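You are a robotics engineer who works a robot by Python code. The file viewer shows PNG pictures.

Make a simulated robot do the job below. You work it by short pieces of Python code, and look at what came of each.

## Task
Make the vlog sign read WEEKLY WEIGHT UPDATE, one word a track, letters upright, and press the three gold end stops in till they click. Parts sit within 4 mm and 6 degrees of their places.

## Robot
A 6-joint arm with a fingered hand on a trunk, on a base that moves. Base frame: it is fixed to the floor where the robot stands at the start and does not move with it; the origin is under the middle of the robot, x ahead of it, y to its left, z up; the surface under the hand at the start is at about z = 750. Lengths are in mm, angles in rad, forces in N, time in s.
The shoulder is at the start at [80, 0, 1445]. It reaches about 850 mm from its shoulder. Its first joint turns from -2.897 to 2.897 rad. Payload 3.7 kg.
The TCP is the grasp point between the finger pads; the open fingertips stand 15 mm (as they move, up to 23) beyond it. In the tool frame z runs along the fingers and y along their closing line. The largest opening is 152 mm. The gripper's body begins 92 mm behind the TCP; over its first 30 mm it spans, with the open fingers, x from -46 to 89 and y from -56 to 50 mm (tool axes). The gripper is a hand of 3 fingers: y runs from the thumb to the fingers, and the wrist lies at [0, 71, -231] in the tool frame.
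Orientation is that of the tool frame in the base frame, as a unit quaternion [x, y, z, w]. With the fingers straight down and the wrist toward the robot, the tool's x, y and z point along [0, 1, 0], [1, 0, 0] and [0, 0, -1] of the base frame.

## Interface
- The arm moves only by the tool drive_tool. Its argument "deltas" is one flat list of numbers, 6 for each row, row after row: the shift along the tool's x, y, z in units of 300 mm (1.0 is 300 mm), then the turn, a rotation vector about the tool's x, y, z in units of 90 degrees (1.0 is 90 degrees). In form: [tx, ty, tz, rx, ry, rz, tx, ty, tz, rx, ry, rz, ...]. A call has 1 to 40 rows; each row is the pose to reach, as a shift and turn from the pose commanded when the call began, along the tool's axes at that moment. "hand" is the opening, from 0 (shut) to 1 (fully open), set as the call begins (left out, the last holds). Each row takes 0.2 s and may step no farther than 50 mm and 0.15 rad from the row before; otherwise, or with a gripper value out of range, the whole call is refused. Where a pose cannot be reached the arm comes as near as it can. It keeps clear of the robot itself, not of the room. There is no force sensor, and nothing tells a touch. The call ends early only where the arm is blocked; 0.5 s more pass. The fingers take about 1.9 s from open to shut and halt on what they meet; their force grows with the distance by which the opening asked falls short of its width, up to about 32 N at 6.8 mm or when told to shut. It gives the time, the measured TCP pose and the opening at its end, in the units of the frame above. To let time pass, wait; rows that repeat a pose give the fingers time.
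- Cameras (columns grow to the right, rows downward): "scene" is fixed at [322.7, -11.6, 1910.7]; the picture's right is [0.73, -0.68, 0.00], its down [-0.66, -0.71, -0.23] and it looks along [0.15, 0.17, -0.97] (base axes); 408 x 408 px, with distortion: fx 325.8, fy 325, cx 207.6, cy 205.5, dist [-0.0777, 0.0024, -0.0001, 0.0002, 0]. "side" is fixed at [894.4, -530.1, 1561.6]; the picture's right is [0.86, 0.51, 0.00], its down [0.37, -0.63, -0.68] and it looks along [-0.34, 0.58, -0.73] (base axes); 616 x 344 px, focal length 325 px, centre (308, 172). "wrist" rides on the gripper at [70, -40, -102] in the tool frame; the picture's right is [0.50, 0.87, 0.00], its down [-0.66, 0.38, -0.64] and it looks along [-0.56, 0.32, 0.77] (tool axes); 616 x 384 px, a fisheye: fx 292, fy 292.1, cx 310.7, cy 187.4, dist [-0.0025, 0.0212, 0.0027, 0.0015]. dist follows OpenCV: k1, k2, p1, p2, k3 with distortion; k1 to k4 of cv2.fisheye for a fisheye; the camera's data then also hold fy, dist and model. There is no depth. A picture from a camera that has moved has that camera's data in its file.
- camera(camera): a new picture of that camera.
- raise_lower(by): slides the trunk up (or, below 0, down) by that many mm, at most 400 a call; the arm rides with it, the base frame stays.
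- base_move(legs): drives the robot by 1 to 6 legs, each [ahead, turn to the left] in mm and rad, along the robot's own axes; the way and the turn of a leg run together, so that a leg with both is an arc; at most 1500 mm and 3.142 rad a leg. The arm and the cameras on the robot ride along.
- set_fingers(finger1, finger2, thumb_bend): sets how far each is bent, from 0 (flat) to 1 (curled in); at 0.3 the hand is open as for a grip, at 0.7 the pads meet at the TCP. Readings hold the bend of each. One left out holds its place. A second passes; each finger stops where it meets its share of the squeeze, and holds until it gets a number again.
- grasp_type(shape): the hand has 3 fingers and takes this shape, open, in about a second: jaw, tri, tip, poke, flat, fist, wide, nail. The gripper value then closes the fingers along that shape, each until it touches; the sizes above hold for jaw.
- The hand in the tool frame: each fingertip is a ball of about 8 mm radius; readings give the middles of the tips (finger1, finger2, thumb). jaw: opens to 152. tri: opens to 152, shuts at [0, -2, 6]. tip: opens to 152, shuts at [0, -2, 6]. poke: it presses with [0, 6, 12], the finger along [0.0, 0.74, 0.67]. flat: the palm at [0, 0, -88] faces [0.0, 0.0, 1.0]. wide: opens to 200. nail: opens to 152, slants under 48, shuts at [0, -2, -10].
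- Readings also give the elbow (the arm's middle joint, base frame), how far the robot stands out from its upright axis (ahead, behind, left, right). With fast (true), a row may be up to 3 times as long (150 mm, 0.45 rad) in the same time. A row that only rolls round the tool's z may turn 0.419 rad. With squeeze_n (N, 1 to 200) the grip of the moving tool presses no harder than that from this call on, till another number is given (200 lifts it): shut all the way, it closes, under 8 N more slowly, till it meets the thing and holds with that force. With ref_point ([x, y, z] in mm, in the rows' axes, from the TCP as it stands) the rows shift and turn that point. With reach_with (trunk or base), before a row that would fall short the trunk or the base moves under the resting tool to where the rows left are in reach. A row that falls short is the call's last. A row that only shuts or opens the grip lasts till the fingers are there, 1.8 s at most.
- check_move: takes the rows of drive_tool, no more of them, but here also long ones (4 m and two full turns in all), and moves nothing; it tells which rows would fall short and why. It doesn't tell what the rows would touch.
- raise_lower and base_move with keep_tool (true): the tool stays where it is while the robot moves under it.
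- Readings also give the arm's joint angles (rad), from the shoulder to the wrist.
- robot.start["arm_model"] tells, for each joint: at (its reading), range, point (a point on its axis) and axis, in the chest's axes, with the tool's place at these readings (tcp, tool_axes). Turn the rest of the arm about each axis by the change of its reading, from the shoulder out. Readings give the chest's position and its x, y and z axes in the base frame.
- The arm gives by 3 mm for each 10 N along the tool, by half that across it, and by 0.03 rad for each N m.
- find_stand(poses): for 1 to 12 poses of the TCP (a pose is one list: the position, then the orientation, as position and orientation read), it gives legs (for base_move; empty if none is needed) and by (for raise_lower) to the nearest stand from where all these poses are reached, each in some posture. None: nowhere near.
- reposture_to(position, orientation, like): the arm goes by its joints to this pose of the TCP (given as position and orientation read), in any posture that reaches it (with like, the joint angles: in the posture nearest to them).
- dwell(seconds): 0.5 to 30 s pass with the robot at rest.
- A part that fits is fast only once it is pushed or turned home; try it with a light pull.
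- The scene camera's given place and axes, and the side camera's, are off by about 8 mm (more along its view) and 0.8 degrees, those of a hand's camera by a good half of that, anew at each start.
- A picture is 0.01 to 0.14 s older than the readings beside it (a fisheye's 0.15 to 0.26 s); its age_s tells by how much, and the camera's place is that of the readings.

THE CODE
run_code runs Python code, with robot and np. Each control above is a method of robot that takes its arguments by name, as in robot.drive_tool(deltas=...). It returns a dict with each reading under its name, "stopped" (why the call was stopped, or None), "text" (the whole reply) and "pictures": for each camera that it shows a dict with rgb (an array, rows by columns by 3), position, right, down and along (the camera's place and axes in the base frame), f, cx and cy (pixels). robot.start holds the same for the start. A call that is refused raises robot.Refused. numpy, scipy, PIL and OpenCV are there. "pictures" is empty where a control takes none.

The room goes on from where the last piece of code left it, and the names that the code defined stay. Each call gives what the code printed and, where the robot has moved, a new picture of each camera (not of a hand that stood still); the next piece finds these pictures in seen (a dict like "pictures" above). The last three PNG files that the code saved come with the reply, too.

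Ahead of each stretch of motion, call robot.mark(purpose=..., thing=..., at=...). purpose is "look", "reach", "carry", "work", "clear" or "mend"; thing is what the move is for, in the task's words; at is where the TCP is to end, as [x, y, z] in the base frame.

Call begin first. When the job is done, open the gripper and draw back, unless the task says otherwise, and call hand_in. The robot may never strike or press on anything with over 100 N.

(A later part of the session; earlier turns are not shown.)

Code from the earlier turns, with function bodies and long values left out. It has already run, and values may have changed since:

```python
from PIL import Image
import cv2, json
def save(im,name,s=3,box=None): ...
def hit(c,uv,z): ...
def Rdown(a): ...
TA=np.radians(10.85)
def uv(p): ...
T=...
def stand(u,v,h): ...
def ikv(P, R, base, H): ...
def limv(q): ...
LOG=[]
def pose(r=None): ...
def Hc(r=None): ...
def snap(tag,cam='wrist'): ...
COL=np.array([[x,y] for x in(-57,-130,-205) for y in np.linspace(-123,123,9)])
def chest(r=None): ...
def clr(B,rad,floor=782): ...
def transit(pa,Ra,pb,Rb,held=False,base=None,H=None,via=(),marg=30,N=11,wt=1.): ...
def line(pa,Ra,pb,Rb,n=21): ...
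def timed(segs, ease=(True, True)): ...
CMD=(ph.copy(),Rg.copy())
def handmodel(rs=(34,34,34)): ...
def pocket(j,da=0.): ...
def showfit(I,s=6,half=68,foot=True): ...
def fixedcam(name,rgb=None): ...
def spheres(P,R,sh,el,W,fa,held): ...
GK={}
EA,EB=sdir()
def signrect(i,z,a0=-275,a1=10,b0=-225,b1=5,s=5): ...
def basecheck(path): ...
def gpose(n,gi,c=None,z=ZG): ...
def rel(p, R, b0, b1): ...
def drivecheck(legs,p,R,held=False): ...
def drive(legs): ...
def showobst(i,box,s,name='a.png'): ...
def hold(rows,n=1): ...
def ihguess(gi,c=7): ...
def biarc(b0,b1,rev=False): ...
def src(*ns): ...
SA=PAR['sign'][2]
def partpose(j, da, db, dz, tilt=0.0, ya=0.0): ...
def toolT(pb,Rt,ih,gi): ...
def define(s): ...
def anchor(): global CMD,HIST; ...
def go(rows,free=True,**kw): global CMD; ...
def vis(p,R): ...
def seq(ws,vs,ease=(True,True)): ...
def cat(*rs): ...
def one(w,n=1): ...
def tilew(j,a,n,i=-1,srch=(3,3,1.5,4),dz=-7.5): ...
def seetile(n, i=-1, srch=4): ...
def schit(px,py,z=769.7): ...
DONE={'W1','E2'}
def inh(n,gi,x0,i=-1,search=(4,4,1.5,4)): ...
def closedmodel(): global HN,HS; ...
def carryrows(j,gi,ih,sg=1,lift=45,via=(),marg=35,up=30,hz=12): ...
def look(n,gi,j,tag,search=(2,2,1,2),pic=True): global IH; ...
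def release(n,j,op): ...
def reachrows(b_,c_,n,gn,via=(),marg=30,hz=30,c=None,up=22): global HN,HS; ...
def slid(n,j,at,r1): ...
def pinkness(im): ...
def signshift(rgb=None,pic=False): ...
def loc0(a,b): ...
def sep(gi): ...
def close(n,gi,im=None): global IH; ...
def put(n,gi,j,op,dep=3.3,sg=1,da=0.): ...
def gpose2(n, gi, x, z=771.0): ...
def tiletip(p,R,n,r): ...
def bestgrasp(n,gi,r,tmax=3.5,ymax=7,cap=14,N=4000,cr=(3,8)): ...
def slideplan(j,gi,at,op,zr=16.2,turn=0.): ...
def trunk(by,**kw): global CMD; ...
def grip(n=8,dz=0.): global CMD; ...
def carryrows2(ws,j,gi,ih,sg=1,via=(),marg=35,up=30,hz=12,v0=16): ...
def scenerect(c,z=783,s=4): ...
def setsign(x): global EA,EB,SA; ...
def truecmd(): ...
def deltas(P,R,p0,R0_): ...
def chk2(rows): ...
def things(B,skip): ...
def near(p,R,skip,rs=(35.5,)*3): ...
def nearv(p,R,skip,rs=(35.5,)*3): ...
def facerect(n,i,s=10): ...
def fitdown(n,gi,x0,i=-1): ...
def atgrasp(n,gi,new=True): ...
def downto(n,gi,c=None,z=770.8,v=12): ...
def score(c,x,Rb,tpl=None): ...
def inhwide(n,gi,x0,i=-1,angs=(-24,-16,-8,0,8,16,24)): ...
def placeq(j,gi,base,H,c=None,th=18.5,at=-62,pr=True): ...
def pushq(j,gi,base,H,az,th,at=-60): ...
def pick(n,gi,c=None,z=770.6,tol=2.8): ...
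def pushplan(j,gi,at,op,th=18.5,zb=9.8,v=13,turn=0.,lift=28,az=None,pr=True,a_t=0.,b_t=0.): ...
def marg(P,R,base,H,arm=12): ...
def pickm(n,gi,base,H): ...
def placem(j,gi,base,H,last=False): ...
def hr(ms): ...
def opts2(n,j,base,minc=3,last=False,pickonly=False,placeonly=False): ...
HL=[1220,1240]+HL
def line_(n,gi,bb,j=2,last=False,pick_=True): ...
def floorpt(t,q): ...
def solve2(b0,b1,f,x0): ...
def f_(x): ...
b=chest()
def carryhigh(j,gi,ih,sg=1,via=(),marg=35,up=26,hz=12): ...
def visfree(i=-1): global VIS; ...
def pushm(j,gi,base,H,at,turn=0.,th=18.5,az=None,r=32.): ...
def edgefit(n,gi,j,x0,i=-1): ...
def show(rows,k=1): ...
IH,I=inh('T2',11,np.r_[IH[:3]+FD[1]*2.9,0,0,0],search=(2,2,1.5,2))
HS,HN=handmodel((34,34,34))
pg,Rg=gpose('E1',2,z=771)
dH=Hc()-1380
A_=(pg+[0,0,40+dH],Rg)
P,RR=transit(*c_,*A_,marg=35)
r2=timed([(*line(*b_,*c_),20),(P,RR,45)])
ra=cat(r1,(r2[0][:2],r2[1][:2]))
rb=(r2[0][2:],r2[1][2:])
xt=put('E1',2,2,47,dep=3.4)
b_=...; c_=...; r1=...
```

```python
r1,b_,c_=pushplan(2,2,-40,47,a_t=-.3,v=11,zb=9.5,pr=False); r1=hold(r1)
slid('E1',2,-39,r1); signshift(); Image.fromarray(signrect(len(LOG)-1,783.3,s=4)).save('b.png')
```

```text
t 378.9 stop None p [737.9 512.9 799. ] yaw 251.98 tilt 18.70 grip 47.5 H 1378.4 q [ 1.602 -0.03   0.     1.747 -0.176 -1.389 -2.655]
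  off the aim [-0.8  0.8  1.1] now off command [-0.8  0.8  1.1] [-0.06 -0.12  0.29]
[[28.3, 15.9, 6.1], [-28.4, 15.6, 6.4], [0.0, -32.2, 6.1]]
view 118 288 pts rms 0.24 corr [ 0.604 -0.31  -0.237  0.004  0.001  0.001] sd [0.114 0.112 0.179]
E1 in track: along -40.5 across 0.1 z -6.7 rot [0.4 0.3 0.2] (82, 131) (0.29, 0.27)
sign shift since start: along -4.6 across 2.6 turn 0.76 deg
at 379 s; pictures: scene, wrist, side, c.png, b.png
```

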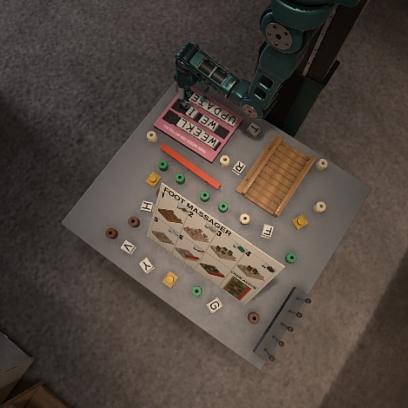

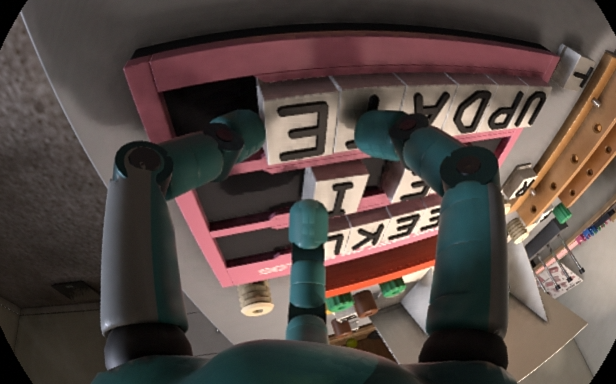

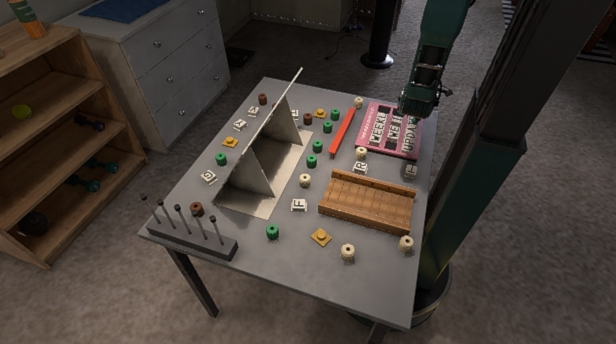

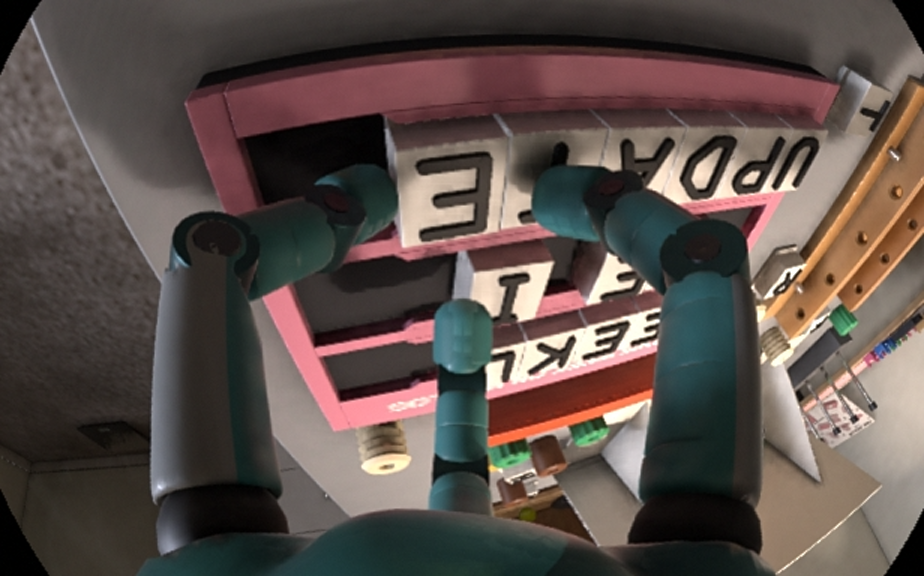

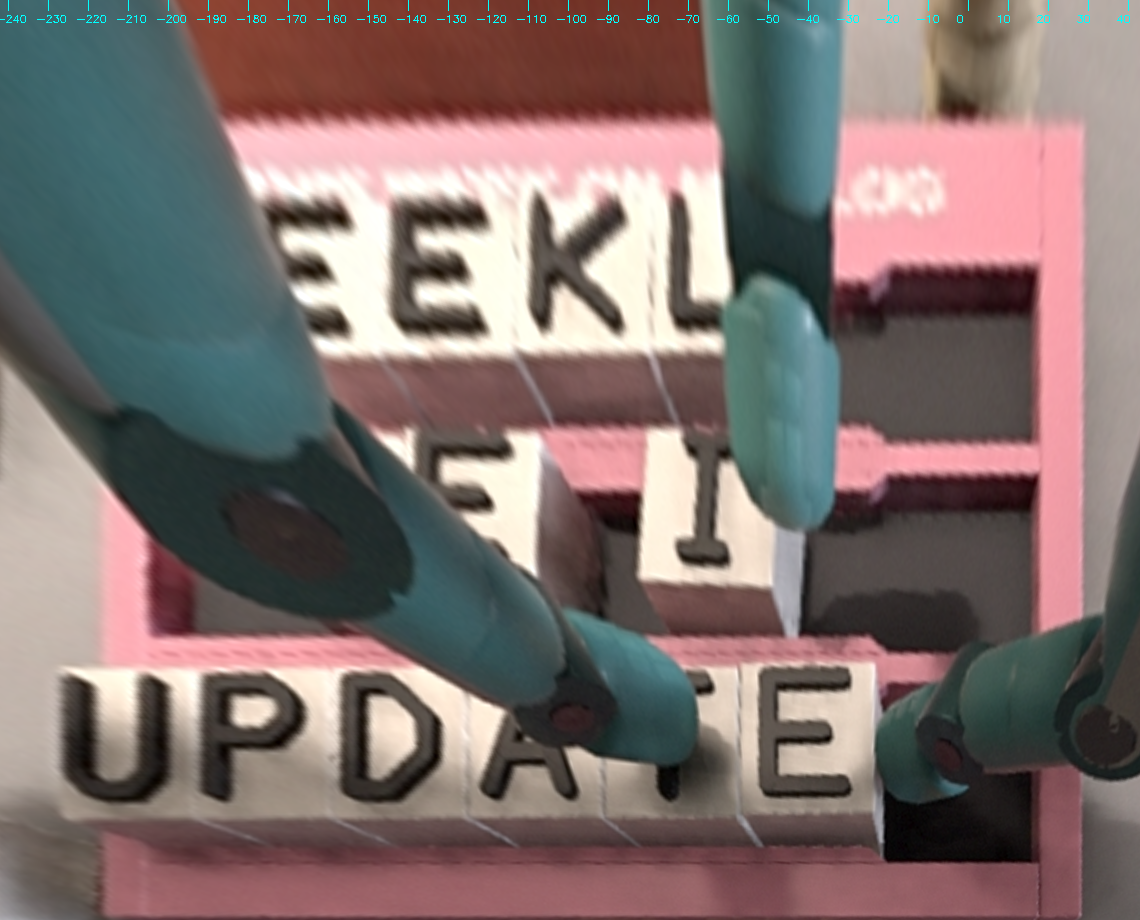

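```python
HL=[1160,1180,1200]+HL
T['H2']=T['H']+[0,0,180]; DONE.add('H2')
for u in (375,395):
    bL=stand(u,842,-90); print('=====',u,basecheck(bL[None]))
    opts2('Y',0,bL,last=True); opts2('G',1,bL); opts2('H',1,bL); DONE.add('H'); opts2('H2',1,bL); DONE.discard('H'); opts2('T1',1,bL,last=True)
```

```text
Traceback (most recent call last):
  File "code179", line 3, in <module>
    T['H2']=T['H']+[0,0,180]; DONE.add('H2')
            ~~~~~~^~~~~~~~~~
TypeError: can only concatenate tuple (not "list") to tuple
at 379 s; pictures: none, as the robot has not moved
```

```python
for n in ('H','Y','T1','G','S1','S2','S3'): T[n]=np.array(T[n],float)
cs=snap('now','scene'); cd=snap('now','side')
save(cs['rgb'],'a.png',2.5); save(cd['rgb'],'b.png',2)
for u in (375,395):
    B=stand(u,842,-90); print('stand',u,basecheck(B[None]))
    opts2('Y',0,B,last=True); opts2('G',1,B); opts2('H',1,B); opts2('T1',1,B,last=True)
    T['Hf']=T['H']+[0,0,180]; t_=T['H'].copy(); T['H']=T.pop('Hf'); opts2('H',1,B); T['H']=t_
```

```text
stand 375 (42.0, 28.0)
Y -> 0
    g0 k3 c26 pick 1160-1474 2.4 place 1320-1474 -2.9 -1 back
    g2 k1 c15 pick 1320-1440 1.2 place 1280-1474 1.8 +1 back
    g3 k0 c23 pick 1400-1420 0.7 place 1340-1474 1.4 +1 back/flat
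    g7 k0 c23 pick 1380-1420 -0.9 place 1474-1474 -0.2 -1 flat
    g8 k3 c26 pick 1400-1440 -1.3 place 1474-1474 -0.7 -1 back
    g10 k1 c15 pick 1260-1474 -2.5 place 1360-1474 -1.5 +1 back
    g11 k0 c23 pick 1440-1474 2.9 place 1260-1474 -2.0 +1 back/flat
G -> 1
    g3 k0 c16 pick 1300-1300 2.9 place 1340-1474 1.4 +1 back/flat
    g4 k3 c27 pick 1260-1280 2.1 place 1400-1474 0.9 -1 back/side
H -> 1
    g0 k3 c3 pick 1280-1474 1.5 place 1440-1474 -2.9 -1 back/side
    g10 k1 c4 pick 1280-1474 2.6 place 1320-1474 -1.6 +1 back/side
    g11 k0 c15 pick 1280-1474 1.9 place 1240-1474 -2.2 +1 back/flat
T1 -> 1
    g0 k3 c3 pick 1360-1380 0.8 place 1440-1474 -2.9 -1 back
    g4 k3 c3 pick 1360-1380 -0.9 place 1400-1474 0.9 -1 back
    g7 k0 c13 pick 1180-1474 -2.5 place 1474-1474 -0.3 -1 flat
    g10 k1 c14 pick 1180-1440 1.9 place 1320-1474 -1.6 +1 back
    g11 k0 c13 pick 1300-1420 1.3 place 1240-1474 -2.2 +1 back/flat
H -> 1
    g4 k3 c4 pick 1280-1474 2.6 place 1400-1474 0.9 -1 back/side
    g11 k0 c4 pick 1474-1474 -0.5 place 1240-1474 -2.2 +1 back/flat
stand 395 (46.0, 28.0)
Y -> 0
    g0 k3 c26 pick 1160-1474 2.3 place 1300-1474 -2.9 -1 back
    g2 k1 c15 pick 1320-1420 1.2 place 1280-1474 1.7 +1 back
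    g3 k0 c23 pick 1380-1400 0.7 place 1320-1474 1.4 -1 back/flat
    g7 k0 c23 pick 1380-1400 -0.9 place 1474-1474 -0.2 -1 flat
    g8 k3 c26 pick 1400-1440 -1.3 place 1474-1474 -0.7 -1 back
    g10 k1 c15 pick 1300-1474 -2.5 place 1380-1474 -1.3 +1 back
    g11 k0 c23 pick 1360-1474 2.9 place 1260-1474 -1.9 +1 back/flat
G -> 1
    g4 k3 c27 pick 1260-1260 2.1 place 1420-1474 0.9 -1 back/side
H -> 1
    g0 k3 c3 pick 1300-1474 1.4 place 1400-1474 -2.9 -1 back/side
    g10 k1 c4 pick 1280-1474 2.5 place 1320-1474 -1.6 +1 back/side
    g11 k0 c15 pick 1260-1474 1.9 place 1240-1474 -2.1 +1 back/flat
T1 -> 1
    g0 k3 c3 pick 1380-1380 0.8 place 1400-1474 -2.9 -1 back
    g4 k3 c3 pick 1360-1400 -1.0 place 1420-1474 0.9 -1 back
    g7 k0 c13 pick 1180-1474 -2.6 place 1474-1474 -0.3 -1 flat
    g8 k3 c3 pick 1460-1474 2.9 place 1460-1474 -0.7 -1 back
    g10 k1 c14 pick 1200-1440 1.8 place 1340-1474 -1.5 +1 back
    g11 k0 c13 pick 1320-1420 1.2 place 1240-1474 -2.1 +1 back/flat
H -> 1
    g3 k0 c4 pick 1260-1474 -2.5 place 1340-1474 1.4 +1 back/flat
    g4 k3 c4 pick 1280-1474 2.5 place 1420-1474 0.9 -1 back/side
    g11 k0 c4 pick 1474-1474 -0.6 place 1240-1474 -2.1 +1 back/flat
at 379 s; pictures: a.png, b.png
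```

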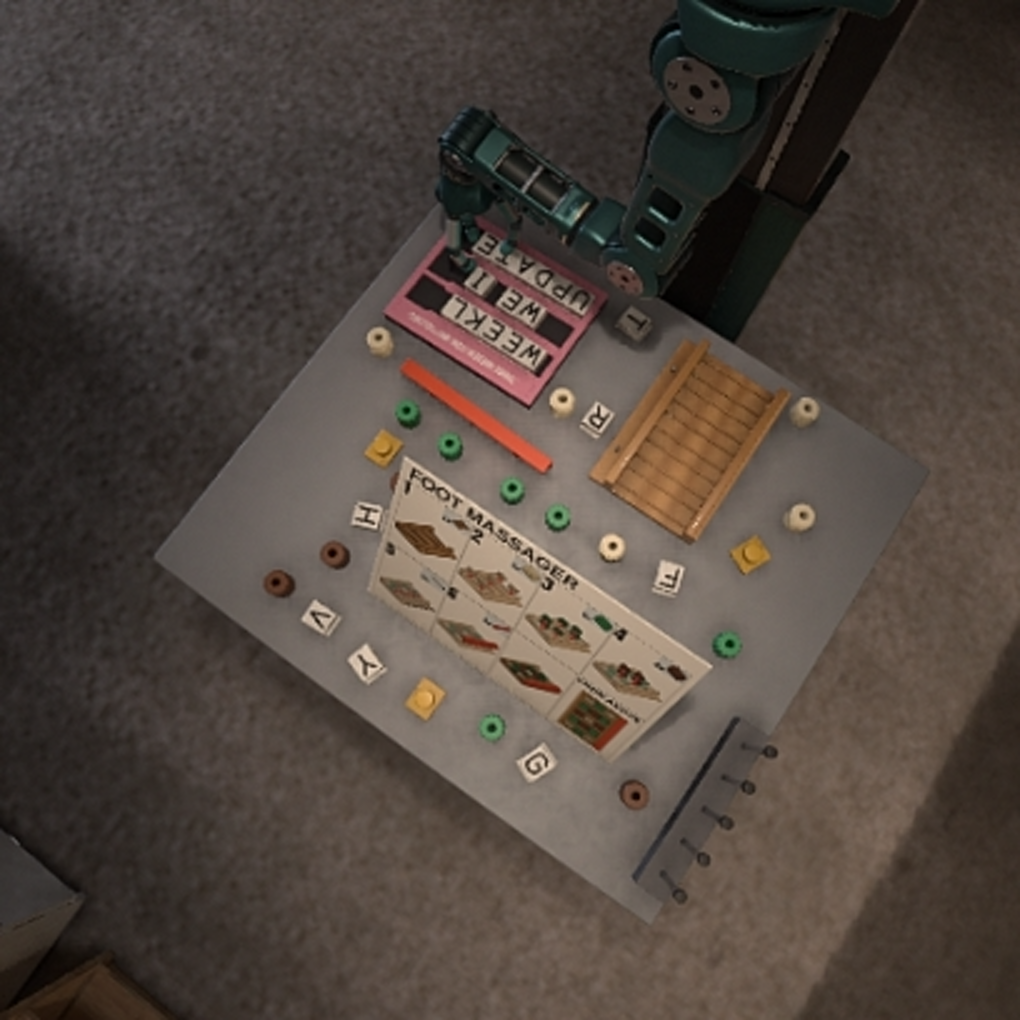

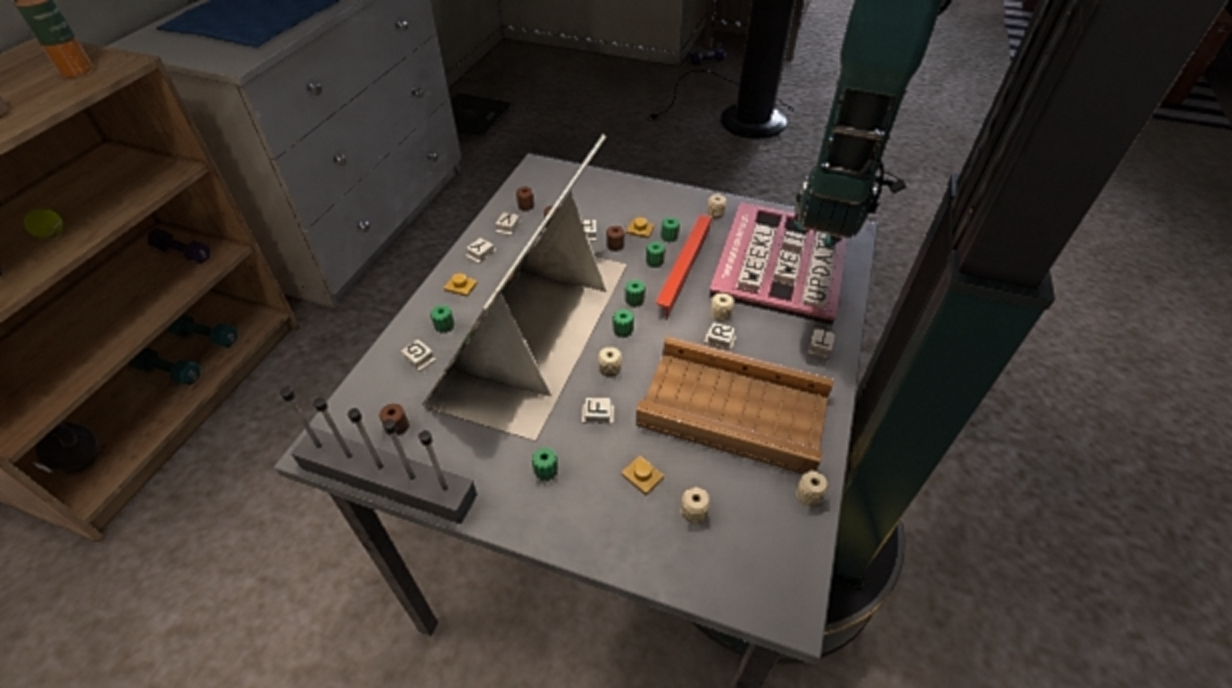

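```python
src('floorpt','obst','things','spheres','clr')
c=fixedcam('side',cd['rgb'])
```

```text
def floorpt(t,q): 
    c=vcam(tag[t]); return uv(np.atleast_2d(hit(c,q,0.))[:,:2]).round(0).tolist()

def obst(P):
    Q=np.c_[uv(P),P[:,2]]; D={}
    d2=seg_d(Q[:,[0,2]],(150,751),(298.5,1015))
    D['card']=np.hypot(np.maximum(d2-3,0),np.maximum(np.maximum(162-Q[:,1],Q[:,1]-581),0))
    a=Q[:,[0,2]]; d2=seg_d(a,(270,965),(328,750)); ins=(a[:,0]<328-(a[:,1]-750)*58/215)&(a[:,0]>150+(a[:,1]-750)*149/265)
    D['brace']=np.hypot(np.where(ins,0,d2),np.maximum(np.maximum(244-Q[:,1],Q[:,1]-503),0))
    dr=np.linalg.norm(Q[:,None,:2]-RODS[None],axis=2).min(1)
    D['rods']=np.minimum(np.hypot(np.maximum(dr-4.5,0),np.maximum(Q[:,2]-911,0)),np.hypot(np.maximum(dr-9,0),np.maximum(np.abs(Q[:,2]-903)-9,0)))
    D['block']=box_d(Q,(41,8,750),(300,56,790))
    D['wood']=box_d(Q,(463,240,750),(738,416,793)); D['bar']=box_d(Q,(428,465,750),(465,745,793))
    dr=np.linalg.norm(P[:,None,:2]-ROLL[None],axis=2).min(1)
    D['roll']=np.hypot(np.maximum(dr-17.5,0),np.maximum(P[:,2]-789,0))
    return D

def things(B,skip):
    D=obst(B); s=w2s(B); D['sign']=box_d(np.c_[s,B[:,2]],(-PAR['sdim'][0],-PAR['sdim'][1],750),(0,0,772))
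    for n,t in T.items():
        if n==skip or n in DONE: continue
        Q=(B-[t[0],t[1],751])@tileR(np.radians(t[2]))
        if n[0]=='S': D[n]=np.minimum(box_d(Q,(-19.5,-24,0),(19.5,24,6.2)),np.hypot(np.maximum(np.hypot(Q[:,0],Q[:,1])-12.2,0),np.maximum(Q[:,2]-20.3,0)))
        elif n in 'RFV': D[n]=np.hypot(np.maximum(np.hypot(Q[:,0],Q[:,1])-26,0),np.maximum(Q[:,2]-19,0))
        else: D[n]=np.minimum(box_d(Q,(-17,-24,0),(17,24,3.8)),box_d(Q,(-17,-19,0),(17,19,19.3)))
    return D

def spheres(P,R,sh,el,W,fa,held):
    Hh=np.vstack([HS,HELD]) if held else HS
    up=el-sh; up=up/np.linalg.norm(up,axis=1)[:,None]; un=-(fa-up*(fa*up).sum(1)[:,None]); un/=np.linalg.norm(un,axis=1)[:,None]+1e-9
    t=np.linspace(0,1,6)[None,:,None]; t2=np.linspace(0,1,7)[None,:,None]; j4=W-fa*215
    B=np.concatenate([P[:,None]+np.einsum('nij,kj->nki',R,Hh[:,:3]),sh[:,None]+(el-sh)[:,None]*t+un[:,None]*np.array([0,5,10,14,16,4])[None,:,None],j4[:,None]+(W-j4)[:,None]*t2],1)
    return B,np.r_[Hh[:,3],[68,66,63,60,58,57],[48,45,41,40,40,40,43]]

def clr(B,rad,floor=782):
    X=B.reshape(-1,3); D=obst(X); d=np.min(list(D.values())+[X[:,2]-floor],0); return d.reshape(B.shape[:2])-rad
at 379 s; pictures: none, as the robot has not moved
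```

```python
c=fixedcam('side',cd['rgb'])
pp=hit(c,np.array([[377.,61.],[361,61],[394,61],[378,69],[326,59],[345,36],[230,86],[167,152]]),0.)
print(uv(pp[:,:2]).round(0))
B=stand(385,842,-90)
for gi in (3,4,0,2,7,8,10,11):
    print('G',gi,GK[gi],[ (H,round(float(pickm('G',gi,B,H)[0]),2)) for H in HL if pickm('G',gi,B,H)[0]>-1])
# stops
for n in ('S1','S2','S3'):
    print(n,uv(T[n][:2]))
    for ya in range(0,360,30):
        R=Rdown(np.radians(T[n][2]+ya)); p=np.r_[T[n][:2],773.]
        ms=[(H,marg([p,p+[0,0,35]],R,B,H)) for H in HL]; ok=[(H,m[0],m[1][0,6]) for H,m in ms if m[0]>.03]
        if ok: print('  ',ya,'c %.0f'%nearv(p,R,n,(25,)*3),ok[0][0],ok[-1][0],'q6 %.1f'%ok[len(ok)//2][2],'best %.2f'%max(o[1] for o in ok))
for j in range(3):
    print('pocket',j,uv(pocket(j)[:2]))
    for ya in range(0,360,30):
        R=Rdown(SA+np.radians(ya)); p=pocket(j)+[0,0,14]
        ms=[(H,marg([p,p+[0,0,30]],R,B,H)) for H in HL]; ok=[(H,m[0],m[1][0,6]) for H,m in ms if m[0]>.03]
        if ok: print('  ',ya,ok[0][0],ok[-1][0],'q6 %.1f'%ok[len(ok)//2][2],'best %.2f'%max(o[1] for o in ok))
```

```text
[[ 308. 2563.]
 [ 166. 2513.]
 [ 458. 2617.]
 [ 344. 2426.]
 [-154. 2439.]
 [-108. 2955.]
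 [-790. 1734.]
 [-810.  877.]]
G 3 (2, 0) []
G 4 (0, 3) [(1260, 0.18)]
G 0 (2, 3) []
G 2 (1, 1) []
G 7 (0, 0) []
G 8 (1, 3) []
G 10 (0, 1) []
G 11 (1, 0) []
S1 [330.298 690.55 ]
   60 c -1 1300 1360 q6 2.3 best 0.28
   90 c 10 1300 1474 q6 1.4 best 0.53
   120 c 24 1340 1474 q6 1.1 best 0.45
   150 c 7 1420 1474 q6 0.7 best 0.25
   180 c -1 1460 1474 q6 0.5 best 0.10
S2 [ 74.246 423.257]
   0 c 29 1420 1420 q6 -1.7 best 0.32
   30 c 31 1420 1460 q6 -2.3 best 0.47
   60 c 34 1380 1460 q6 2.8 best 0.16
   90 c 30 1320 1440 q6 2.1 best 0.72
   120 c 29 1280 1400 q6 1.7 best 0.55
   150 c 31 1280 1360 q6 1.3 best 0.27
   300 c 34 1340 1340 q6 -1.0 best 0.16
   330 c 30 1380 1400 q6 -1.3 best 0.33
S3 [506.228 159.018]
   90 c 25 1160 1220 q6 -2.3 best 0.46
   150 c 26 1160 1240 q6 2.6 best 0.38
   180 c 18 1160 1180 q6 2.0 best 0.21
pocket 0 [566.637 789.079]
   0 1280 1474 q6 -2.9 best 0.22
   30 1280 1474 q6 2.4 best 0.69
   60 1260 1474 q6 1.8 best 0.77
   90 1340 1474 q6 1.3 best 0.44
   120 1440 1474 q6 0.9 best 0.18
   240 1460 1474 q6 -0.7 best 0.08
   270 1400 1474 q6 -1.1 best 0.30
   300 1280 1474 q6 -1.6 best 0.61
   330 1280 1474 q6 -2.0 best 0.73
pocket 1 [624.692 790.035]
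   0 1400 1474 q6 -2.9 best 0.09
   30 1240 1474 q6 2.5 best 0.70
   60 1240 1474 q6 1.9 best 0.81
   90 1340 1474 q6 1.4 best 0.46
   120 1440 1474 q6 0.9 best 0.20
   240 1460 1474 q6 -0.7 best 0.12
   270 1380 1474 q6 -1.2 best 0.35
   300 1280 1474 q6 -1.7 best 0.67
   330 1240 1474 q6 -2.2 best 0.87
pocket 2 [682.748 790.992]
   30 1220 1474 q6 2.5 best 0.67
   60 1220 1474 q6 2.0 best 0.83
   90 1320 1474 q6 1.4 best 0.50
   120 1420 1474 q6 0.9 best 0.25
   150 1460 1474 q6 0.5 best 0.09
   180 1474 1474 q6 0.1 best 0.03
   210 1474 1474 q6 -0.3 best 0.07
   240 1440 1474 q6 -0.8 best 0.19
   270 1360 1474 q6 -1.3 best 0.41
   300 1260 1474 q6 -1.8 best 0.72
   330 1200 1474 q6 -2.3 best 0.88
at 379 s; pictures: none, as the robot has not moved
```

```python
print(COL.round(0).tolist())
def detail(p,R,B,H):
    q,ok,sh,el,W,fa=ikv(np.array([p]),R[None],B,np.array([H*1.]))
    if not ok[0]: return None
    Bs,rad=spheres(np.array([p]),R[None],sh,el,W,fa,False); c=clr(Bs[:,-13:],rad[-13:],0)[0]; ch=clr(Bs[:,:-13],rad[:-13],0)[0]
    return round(float(limv(q).min()),2),round(float(q[0,3]),2),int(c.min()),int(c.argmin()),int(ch.min()),HN[ch.argmin()],round(float(q[0,6]),2)
HS,HN=handmodel((35,35,35))
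for B in (stand(382,842,-90),stand(382,846,-96),stand(382,852,-102)):
  print(basecheck(B[None]))
  for gi in (3,4):
    p,R=gpose('G',gi,z=771)
    for H in range(1220,1340,15): print('  ',gi,H,detail(p,R,B,H))
```

```text
[[-57.0, -123.0], [-57.0, -92.0], [-57.0, -62.0], [-57.0, -31.0], [-57.0, 0.0], [-57.0, 31.0], [-57.0, 62.0], [-57.0, 92.0], [-57.0, 123.0], [-130.0, -123.0], [-130.0, -92.0], [-130.0, -62.0], [-130.0, -31.0], [-130.0, 0.0], [-130.0, 31.0], [-130.0, 62.0], [-130.0, 92.0], [-130.0, 123.0], [-205.0, -123.0], [-205.0, -92.0], [-205.0, -62.0], [-205.0, -31.0], [-205.0, 0.0], [-205.0, 31.0], [-205.0, 62.0], [-205.0, 92.0], [-205.0, 123.0]]
(49.0, 28.0)
   3 1220 (0.06, 0.93, -34, 4, 16, 'f1_5', 2.95)
   3 1235 (0.06, 0.87, -22, 4, 16, 'f1_5', 2.94)
   3 1250 (0.07, 0.8, -9, 5, 16, 'f1_5', 2.93)
   3 1265 (0.09, 0.72, 1, 5, 16, 'f1_5', 2.91)
   3 1280 (0.11, 0.61, 17, 5, 16, 'f1_5', 2.9)
   3 1295 (0.14, 0.44, 37, 6, 16, 'f1_5', 2.86)
   3 1310 None
   3 1325 None
   4 1220 (0.71, 0.83, -14, 4, 26, 'f1_-16', 2.29)
   4 1235 (0.72, 0.75, -2, 4, 26, 'f1_-16', 2.25)
   4 1250 (0.63, 0.67, 12, 4, 26, 'f1_-16', 2.21)
   4 1265 (0.52, 0.55, 32, 4, 26, 'f1_-16', 2.16)
   4 1280 (0.29, 0.33, 63, 4, 26, 'f1_-16', 2.05)
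   4 1295 None
   4 1310 None
   4 1325 None
(49.0, 18.8)
   3 1220 (0.03, 0.93, -29, 4, 16, 'f1_5', 2.97)
   3 1235 (0.04, 0.87, -19, 4, 16, 'f1_5', 2.96)
   3 1250 (0.05, 0.8, -5, 5, 16, 'f1_5', 2.95)
   3 1265 (0.06, 0.72, 4, 5, 16, 'f1_5', 2.94)
   3 1280 (0.08, 0.61, 19, 5, 16, 'f1_5', 2.92)
   3 1295 (0.11, 0.45, 40, 6, 16, 'f1_5', 2.89)
   3 1310 None
   3 1325 None
   4 1220 (0.69, 0.84, -10, 4, 26, 'f1_-16', 2.31)
   4 1235 (0.73, 0.77, 0, 4, 26, 'f1_-16', 2.27)
   4 1250 (0.65, 0.68, 14, 4, 26, 'f1_-16', 2.23)
   4 1265 (0.53, 0.57, 32, 4, 26, 'f1_-16', 2.18)
   4 1280 (0.35, 0.38, 60, 4, 26, 'f1_-16', 2.09)
   4 1295 None
   4 1310 None
   4 1325 None
(49.1, 11.2)
   3 1220 (0.01, 0.91, -23, 4, 16, 'f1_5', 2.99)
   3 1235 (0.02, 0.85, -13, 4, 16, 'f1_5', 2.98)
   3 1250 (0.03, 0.78, 0, 4, 16, 'f1_5', 2.97)
   3 1265 (0.04, 0.69, 10, 5, 16, 'f1_5', 2.96)
   3 1280 (0.05, 0.57, 27, 5, 16, 'f1_5', 2.95)
   3 1295 (0.09, 0.37, 48, 6, 16, 'f1_5', 2.92)
   3 1310 None
   3 1325 None
   4 1220 (0.68, 0.82, -4, 4, 26, 'f1_-16', 2.32)
   4 1235 (0.71, 0.75, 6, 4, 26, 'f1_-16', 2.29)
   4 1250 (0.62, 0.66, 19, 4, 26, 'f1_-16', 2.25)
   4 1265 (0.5, 0.54, 38, 4, 26, 'f1_-16', 2.19)
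   4 1280 None
   4 1295 None
   4 1310 None
   4 1325 None
at 379 s; pictures: none, as the robot has not moved
```

```python
cS=fixedcam('scene',cs['rgb'])
print('scene floor cover',uv(hit(cS,np.array([[0,0],[100,0],[200,0],[300,0],[407,0],[0,100],[0,200],[0,300.]]),0.)[:,:2]).round(0).tolist())
print('side far things',uv(hit(c,np.array([[578,60],[615,62],[600,50],[505,30.],[395,30]]),0.)[:,:2]).round(0).tolist())
BL=stand(385,842,-90); b0=chest(); print(uv(b0[:2]),np.degrees(b0[2]-TA),Hc())
pg,Rg=gpose('Y',2,z=771)
HS,HN=handmodel((35,35,35))
for H in (1340,1360,1378,1400,1420): print(H,detail(pg,Rg,BL,H),detail(pg+[0,0,35],Rg,BL,H),detail(pg+[0,0,90],Rg,BL,H),placem(0,2,BL,H,True))
tp=rel(pg+[0,0,90],Rg,BL,b0); print(uv(tp[0][:2]),tp[0][2])
def fl(x): return [[-150,0],[x[0],x[1]],[x[2],0]]
mid=stand(1080,842,90)
legs1=solve2(b0,mid,fl,np.array([-280,-1.57,560.])); print(np.round(legs1,2))
legs=legs1+[[np.pi*347.5,np.pi]]
pa=drivecheck(legs,*tp)
print(near(pg,Rg,'Y'))
```

```text
scene floor cover [[912.0, 2808.0], [1321.0, 2118.0], [1727.0, 1497.0], [2154.0, 902.0], [2668.0, 249.0], [291.0, 2159.0], [-221.0, 1659.0], [-675.0, 1245.0]]
side far things [[2091.0, 3214.0], [2410.0, 3289.0], [2332.0, 3504.0], [1474.0, 3664.0], [361.0, 3269.0]]
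[746.944 469.863] -179.1782373748557 1378.4
1340 (0.22, 1.23, 64, 5, 47, 'f2_-5', 1.34) (0.12, 1.37, 65, 5, 62, 'f2_5', 1.43) (-0.03, 1.55, 64, 5, 89, 'f2_5', 1.57) (np.float64(0.30210204560305454), np.float64(1.82581946478064), '+1 back')
1360 (0.29, 1.14, 69, 5, 47, 'f2_-5', 1.28) (0.18, 1.3, 69, 5, 62, 'f2_5', 1.37) (0.02, 1.49, 69, 5, 89, 'f2_5', 1.52) (np.float64(0.36538949035274104), np.float64(1.7790910804519462), '+1 back')
1378 (0.35, 1.04, 76, 5, 47, 'f2_-5', 1.23) (0.23, 1.22, 75, 5, 62, 'f2_5', 1.33) (0.07, 1.43, 74, 5, 89, 'f2_5', 1.47) (np.float64(0.4208828170534078), np.float64(1.7373572307137615), '+1 back')
1400 (0.44, 0.9, 85, 6, 47, 'f2_-5', 1.17) (0.3, 1.11, 84, 6, 62, 'f2_5', 1.27) (0.13, 1.36, 84, 5, 89, 'f2_5', 1.41) (np.float64(0.4871798111156589), np.float64(1.6860509803745778), '+1 back')
1420 (0.53, 0.74, 98, 6, 47, 'f2_-5', 1.09) (0.38, 1.0, 92, 6, 62, 'f2_5', 1.21) (0.19, 1.28, 93, 6, 89, 'f2_5', 1.36) (np.float64(0.5463362412294976), np.float64(1.638427728800156), '+1 back')
[424.413 783.779] 861.0
[[-150.      0.  ]
 [-286.09   -1.59]
 [ 550.45    0.  ]]
end [385. 842.] -90.0000000000001 legs/column (52.0, 27.2) arm clearance 55
V:13(f1_-5)
at 379 s; pictures: none, as the robot has not moved
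```

```python
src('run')
for gi in (2,10):
    pg,Rg=gpose('Y',gi,z=771); print(gi,near(pg,Rg,'Y'))
    for H in (1378,1400,1420,1440):
        print('  ',H,detail(pg,Rg,BL,H),detail(pg+[0,0,75],Rg,BL,H),np.round(placem(0,gi,BL,H,True)[:2],2),placem(0,gi,BL,H,True)[2],pushm(0,gi,BL,H,-40), [round(float(marg(*toolT(*partpose(0,0,1.6,dz,7),np.r_[ihguess(gi,20)[:2],18,0,0,0],gi),BL,H)[0]),2) for dz in (0,12,42)])
```

```text
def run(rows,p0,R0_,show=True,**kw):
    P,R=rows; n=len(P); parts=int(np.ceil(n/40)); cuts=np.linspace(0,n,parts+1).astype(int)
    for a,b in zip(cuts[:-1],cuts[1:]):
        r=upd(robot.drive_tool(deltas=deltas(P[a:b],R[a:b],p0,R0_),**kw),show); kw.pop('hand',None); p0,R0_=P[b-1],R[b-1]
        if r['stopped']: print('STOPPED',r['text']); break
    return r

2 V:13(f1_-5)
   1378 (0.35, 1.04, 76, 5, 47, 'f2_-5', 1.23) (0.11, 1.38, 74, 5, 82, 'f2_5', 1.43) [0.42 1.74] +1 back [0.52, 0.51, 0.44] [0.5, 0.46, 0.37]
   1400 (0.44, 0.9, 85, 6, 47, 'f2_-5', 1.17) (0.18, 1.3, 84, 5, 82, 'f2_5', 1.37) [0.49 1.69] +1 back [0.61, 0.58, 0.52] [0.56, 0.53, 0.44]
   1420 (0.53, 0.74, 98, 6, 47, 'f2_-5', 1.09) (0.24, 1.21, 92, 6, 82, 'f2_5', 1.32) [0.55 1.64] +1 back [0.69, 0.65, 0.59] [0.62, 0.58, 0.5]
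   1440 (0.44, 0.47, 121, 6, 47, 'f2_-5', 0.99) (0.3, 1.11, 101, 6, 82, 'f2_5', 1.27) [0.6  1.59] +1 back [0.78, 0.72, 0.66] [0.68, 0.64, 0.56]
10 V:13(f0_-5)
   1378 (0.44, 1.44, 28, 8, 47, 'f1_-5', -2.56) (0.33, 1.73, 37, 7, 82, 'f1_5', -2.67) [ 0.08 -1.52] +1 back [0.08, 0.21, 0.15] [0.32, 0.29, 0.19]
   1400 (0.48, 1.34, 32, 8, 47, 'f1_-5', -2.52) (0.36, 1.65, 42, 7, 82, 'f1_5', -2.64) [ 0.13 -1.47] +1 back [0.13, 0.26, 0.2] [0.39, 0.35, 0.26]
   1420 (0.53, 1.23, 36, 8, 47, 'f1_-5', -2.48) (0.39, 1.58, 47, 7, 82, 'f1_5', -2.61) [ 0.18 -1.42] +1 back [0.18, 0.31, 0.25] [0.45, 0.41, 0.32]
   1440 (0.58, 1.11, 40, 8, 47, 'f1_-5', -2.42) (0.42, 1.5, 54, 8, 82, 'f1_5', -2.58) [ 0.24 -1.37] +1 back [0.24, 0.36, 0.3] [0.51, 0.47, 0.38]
at 379 s; pictures: none, as the robot has not moved
```

```python
robot.mark(purpose='clear',thing='letter E',at=[float(x) for x in c_[0]+[0,0,52]])
r=go(seq([b_,c_],[16]),free=False)
r=trunk(52)
print(near(*pose(),''))
b0=chest(); legs1=solve2(b0,mid,fl,np.array([-280,-1.57,560.])); print(np.round(legs1,2))
pa=drivecheck(legs1+[[np.pi*347.5,np.pi]],*CMD)
x=signshift()
```

```text
t 380.0 stop None p [738.4 515.9 826.7] yaw 252.00 tilt 18.71 grip 47.5 H 1378.4 q [ 1.6   -0.01   0.     1.836 -0.175 -1.496 -2.672]
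  off the aim [ 0.5 -0.1  0.9] now off command [ 0.5 -0.1  0.9] [-0.04 -0.01  0.27]
t 381.1 stop None p [737.5 517.  878.7] yaw 251.98 tilt 18.70 grip 47.5 H 1428.1 q [ 1.6   -0.009  0.     1.84  -0.175 -1.501 -2.672]
  off the aim [-0.4  1.   0.9]

[[-150.      0.  ]
 [-286.63   -1.59]
 [ 552.05    0.  ]]
end [385. 842.] -90.0000000000001 legs/column (52.0, 26.8) arm clearance 70
sign shift since start: along -4.5 across 2.5 turn 0.78 deg
at 381 s; pictures: scene, wrist, side
```

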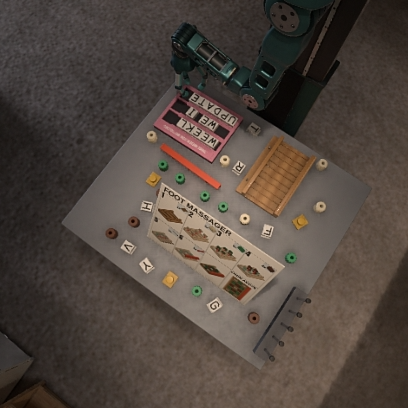

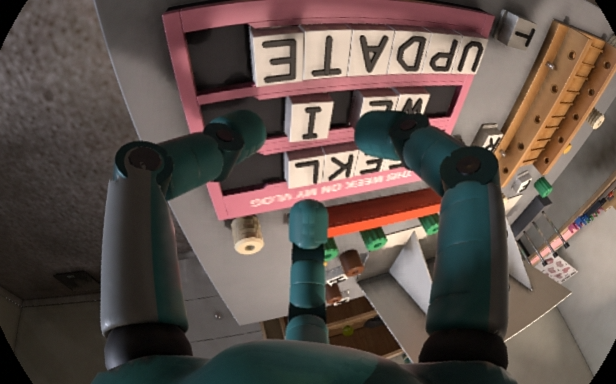

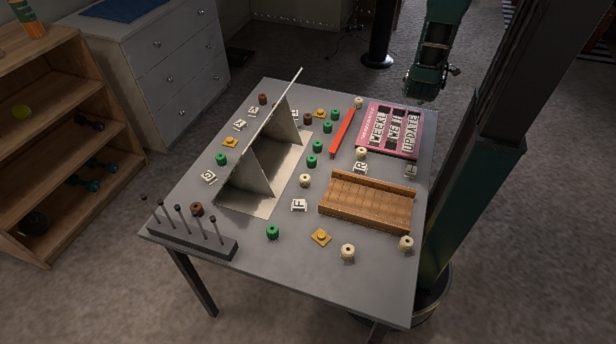

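```python
mid=stand(1100,860,90)
legs1=solve2(chest(),mid,fl,np.array([-280,-1.57,560.]))+[[np.pi/2*360,np.pi/2]]
pa=drivecheck(legs1,*CMD)
pg,Rg=gpose('Y',10,z=771)
robot.mark(purpose='reach',thing='letter Y',at=[float(x) for x in pg])
r=drive(legs1); anchor()
```

```text
end [ 740. 1220.] -180.00000000000006 legs/column (69.4, 26.8) arm clearance 70
t 393.6 stop None p [ 596.5 1245.   878.7] yaw 251.88 tilt 18.86 grip 47.5 H 1428.1 q [ 1.602 -0.009  0.     1.84  -0.171 -1.503 -2.672]
base at [ 744.641 1211.148] -179.31870189021524
at 394 s; pictures: scene, wrist, side
```

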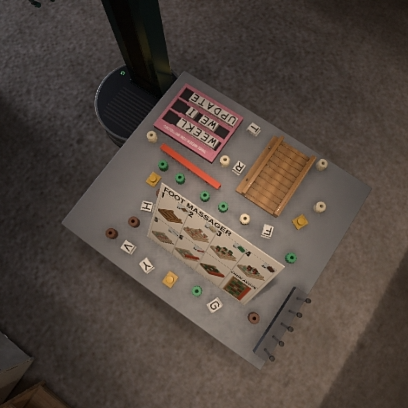

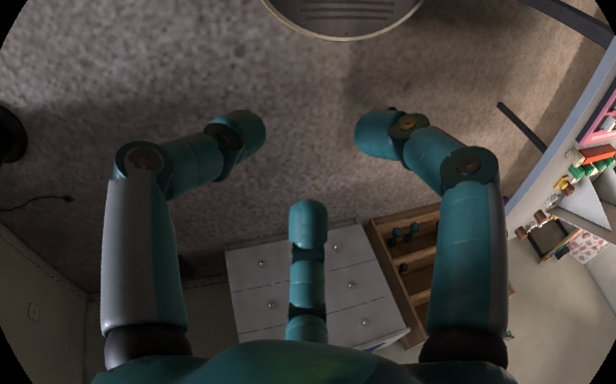

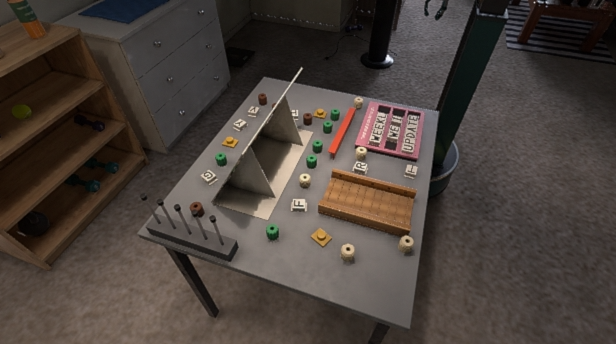

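```python
legs2=solve2(chest(),stand(386,915,-90),lambda x:[[x[0],0],[x[1],x[2]]],np.array([50,480,1.57])); print(np.round(legs2,2))
pa=drivecheck(legs2,*CMD)
r=drive(legs2); anchor()
```

```text
[[ 66.78   0.  ]
 [460.46   1.56]]
end [386. 915.] -90.00000000000009 legs/column (60.8, 101.0) arm clearance 71
t 398.3 stop None p [154.1 494.5 877.6] yaw 340.57 tilt 18.88 grip 47.5 H 1428.0 q [ 1.6   -0.009  0.     1.84  -0.173 -1.503 -2.672]
base at [379.478 913.464] -90.81779084791344
at 398 s; pictures: scene, wrist, side
```

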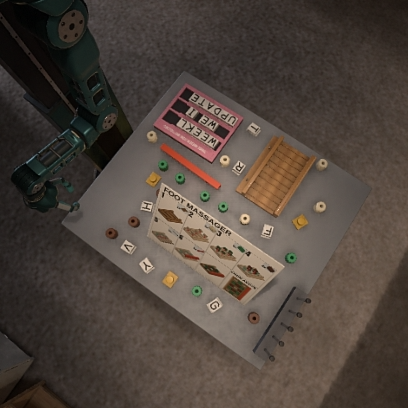

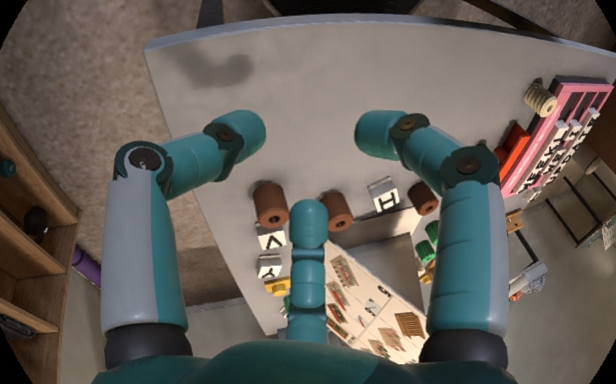

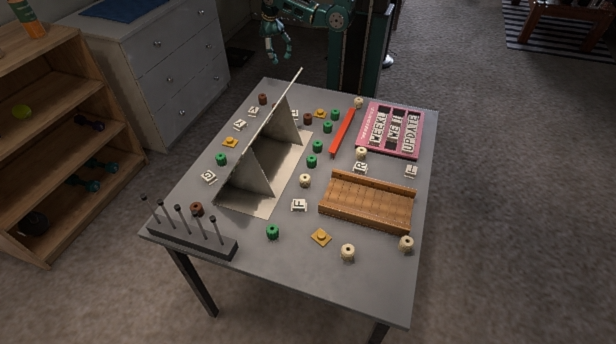

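```python
legs3=biarc(chest(),stand(382.5,843,-90)); print(np.round(legs3,3))
pa=drivecheck(legs3,*CMD)
r=drive(legs3); anchor(); print(basecheck(chest()[None]))
```

```text
[[35.279  0.107]
 [35.279 -0.093]]
end [382.5 843. ] -90.00000000000001 legs/column (49.5, 29.0) arm clearance 70
t 400.3 stop None p [172.3 420.  878.9] yaw 341.38 tilt 18.83 grip 47.5 H 1427.5 q [ 1.6   -0.009  0.     1.84  -0.173 -1.503 -2.672]
base at [384.028 842.642] -89.78053084871911
(51.0, 28.2)
at 400 s; pictures: scene, wrist, side
```

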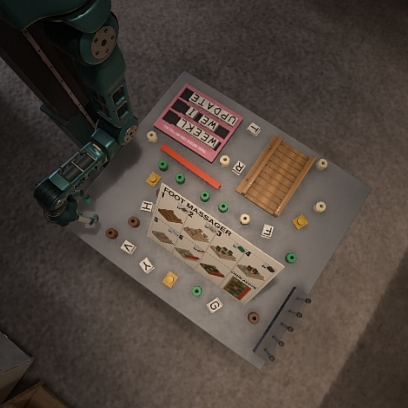

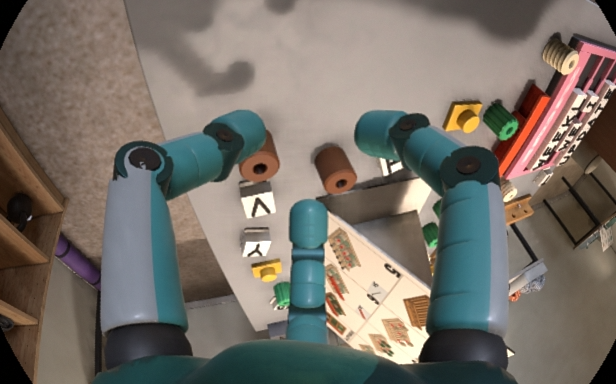

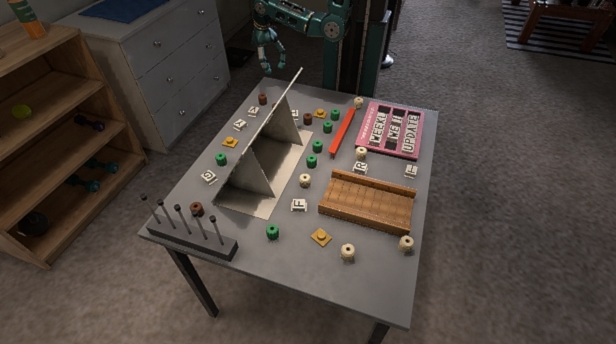

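```python
define('''
def reach0(n,gn,via=(),marg=30,hz=30,c=None,up=22,pose=None):
    global HS,HN
    HS,HN=handmodel((35,35,35)); pg,Rg=gpose(n,gn,c,z=771) if pose is None else pose; hv=(pg+[0,0,hz],Rg); ap=(pg+[0,0,hz+up],Rg)
    P,RR=transit(*CMD,*ap,via=[viaq(*CMD,*ap,*v) for v in via],marg=marg); print('at grasp:',near(pg,Rg,n))
    return hold(timed([(P,RR,45),(*line(*ap,*hv),16)])),pg
''')
rows,pg=reach0('Y',10); show(rows); chk2(rows)
snap('atL'); showobst(len(LOG)-1,[150,100,500,380],3)
```

```text
transit: clearance [71. 70. 67. 61. 57. 52. 49. 47. 42. 36. 26.] min 26 max tilt 19 z [879. 869. 860. 850. 839. 823.] q6 -2.67>-2.56 lim 0.33
at grasp: V:13(f0_-5)
[[94, 759, 877, 80, -29, 17, 34, -266], [90, 742, 874, 82, -17, 13, 37, -263], [84, 714, 868, 81, -7, 8, 42, -258], [79, 679, 861, 82, -5, 4, 45, -255], [74, 640, 853, 87, -13, 2, 47, -253], [70, 597, 844, 97, -26, 1, 47, -253], [68, 556, 835, 112, -41, 0, 45, -255], [67, 529, 825, 125, -52, 0, 44, -256], [66, 524, 812, 128, -55, 0, 46, -255], [66, 524, 801, 130, -57, 0, 48, -252], [66, 524, 801, 130, -57, 0, 48, -252]]
11 rows: every row is in reach
at 400 s; pictures: scene, wrist, side, a.png
```

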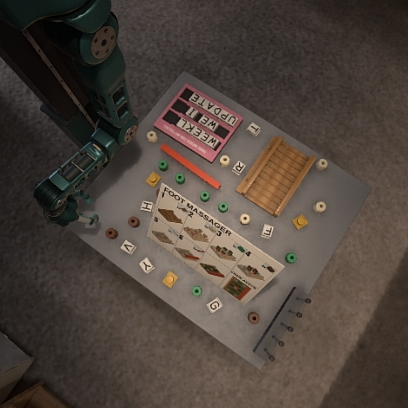

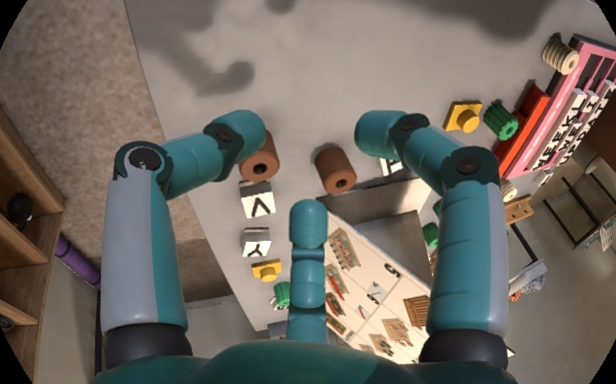

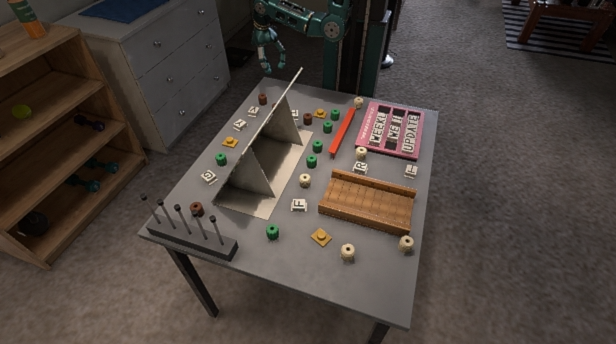

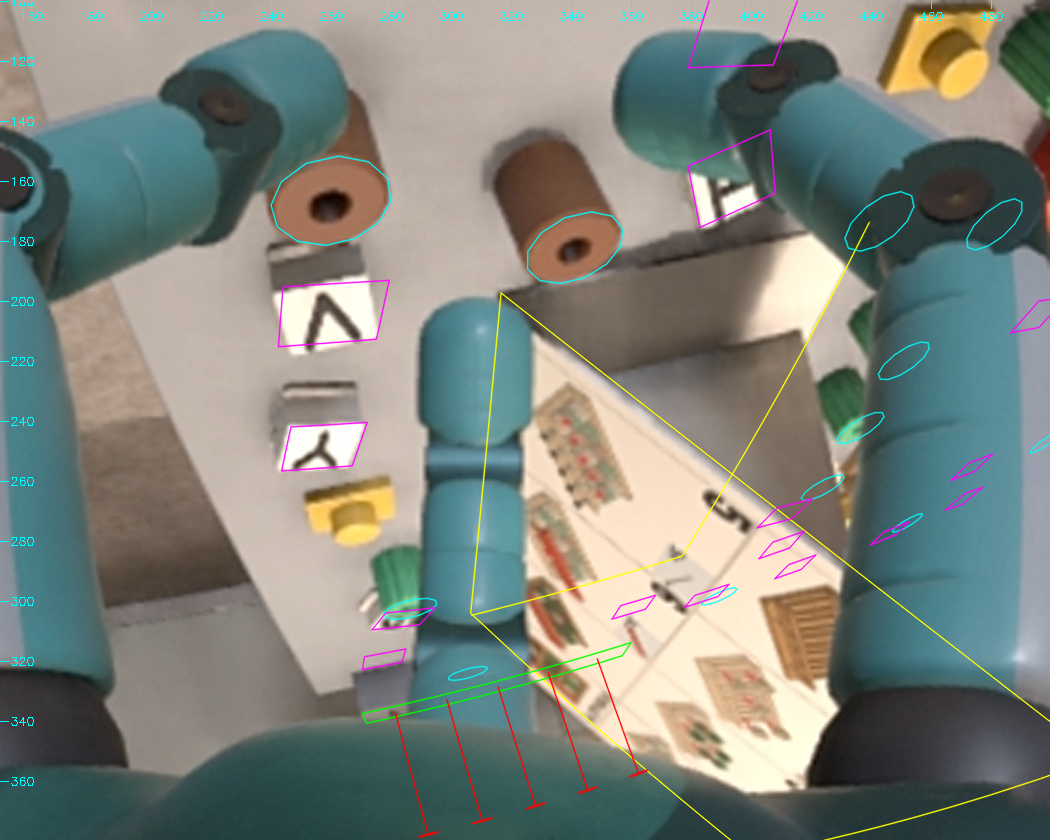

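```python
robot.mark(purpose='reach',thing='letter Y',at=[float(x) for x in pg])
r=go(rows,hand=50.5/152,squeeze_n=200)
snap('Yhov'); x,I=seetile('Y'); Image.fromarray(np.hstack([showfit(I,4,65),facerect('Y',len(LOG)-1)])).save('b.png')
```

```text
t 402.8 stop None p [190.  177.2 800.2] yaw 25.99 tilt 0.16 grip 48.8 H 1427.8 q [ 0.848  0.12   0.     1.351 -0.382 -0.866 -2.52 ]
  off the aim [ 0.6  1.2 -0.8] now off command [ 0.2  0.6 -0.3] [-0.04 -0.07 -0.03]
Y at [186.726 169.806 749.399] up 84.3 moved [-2.274 -0.194] [22 22 16 18] rms 0.28
   all edges [187.02  169.754 748.996] up 84.2 (99, 0) (0.19, 0)
Y at [186.716 169.81  749.413] up 84.3 moved [-0.303  0.056] [22 22 16 18] rms 0.28
   letter box -12.7 12.4 -16.5 14.8 centroid 0.28 -3.6
at 403 s; pictures: scene, wrist, side, b.png
```

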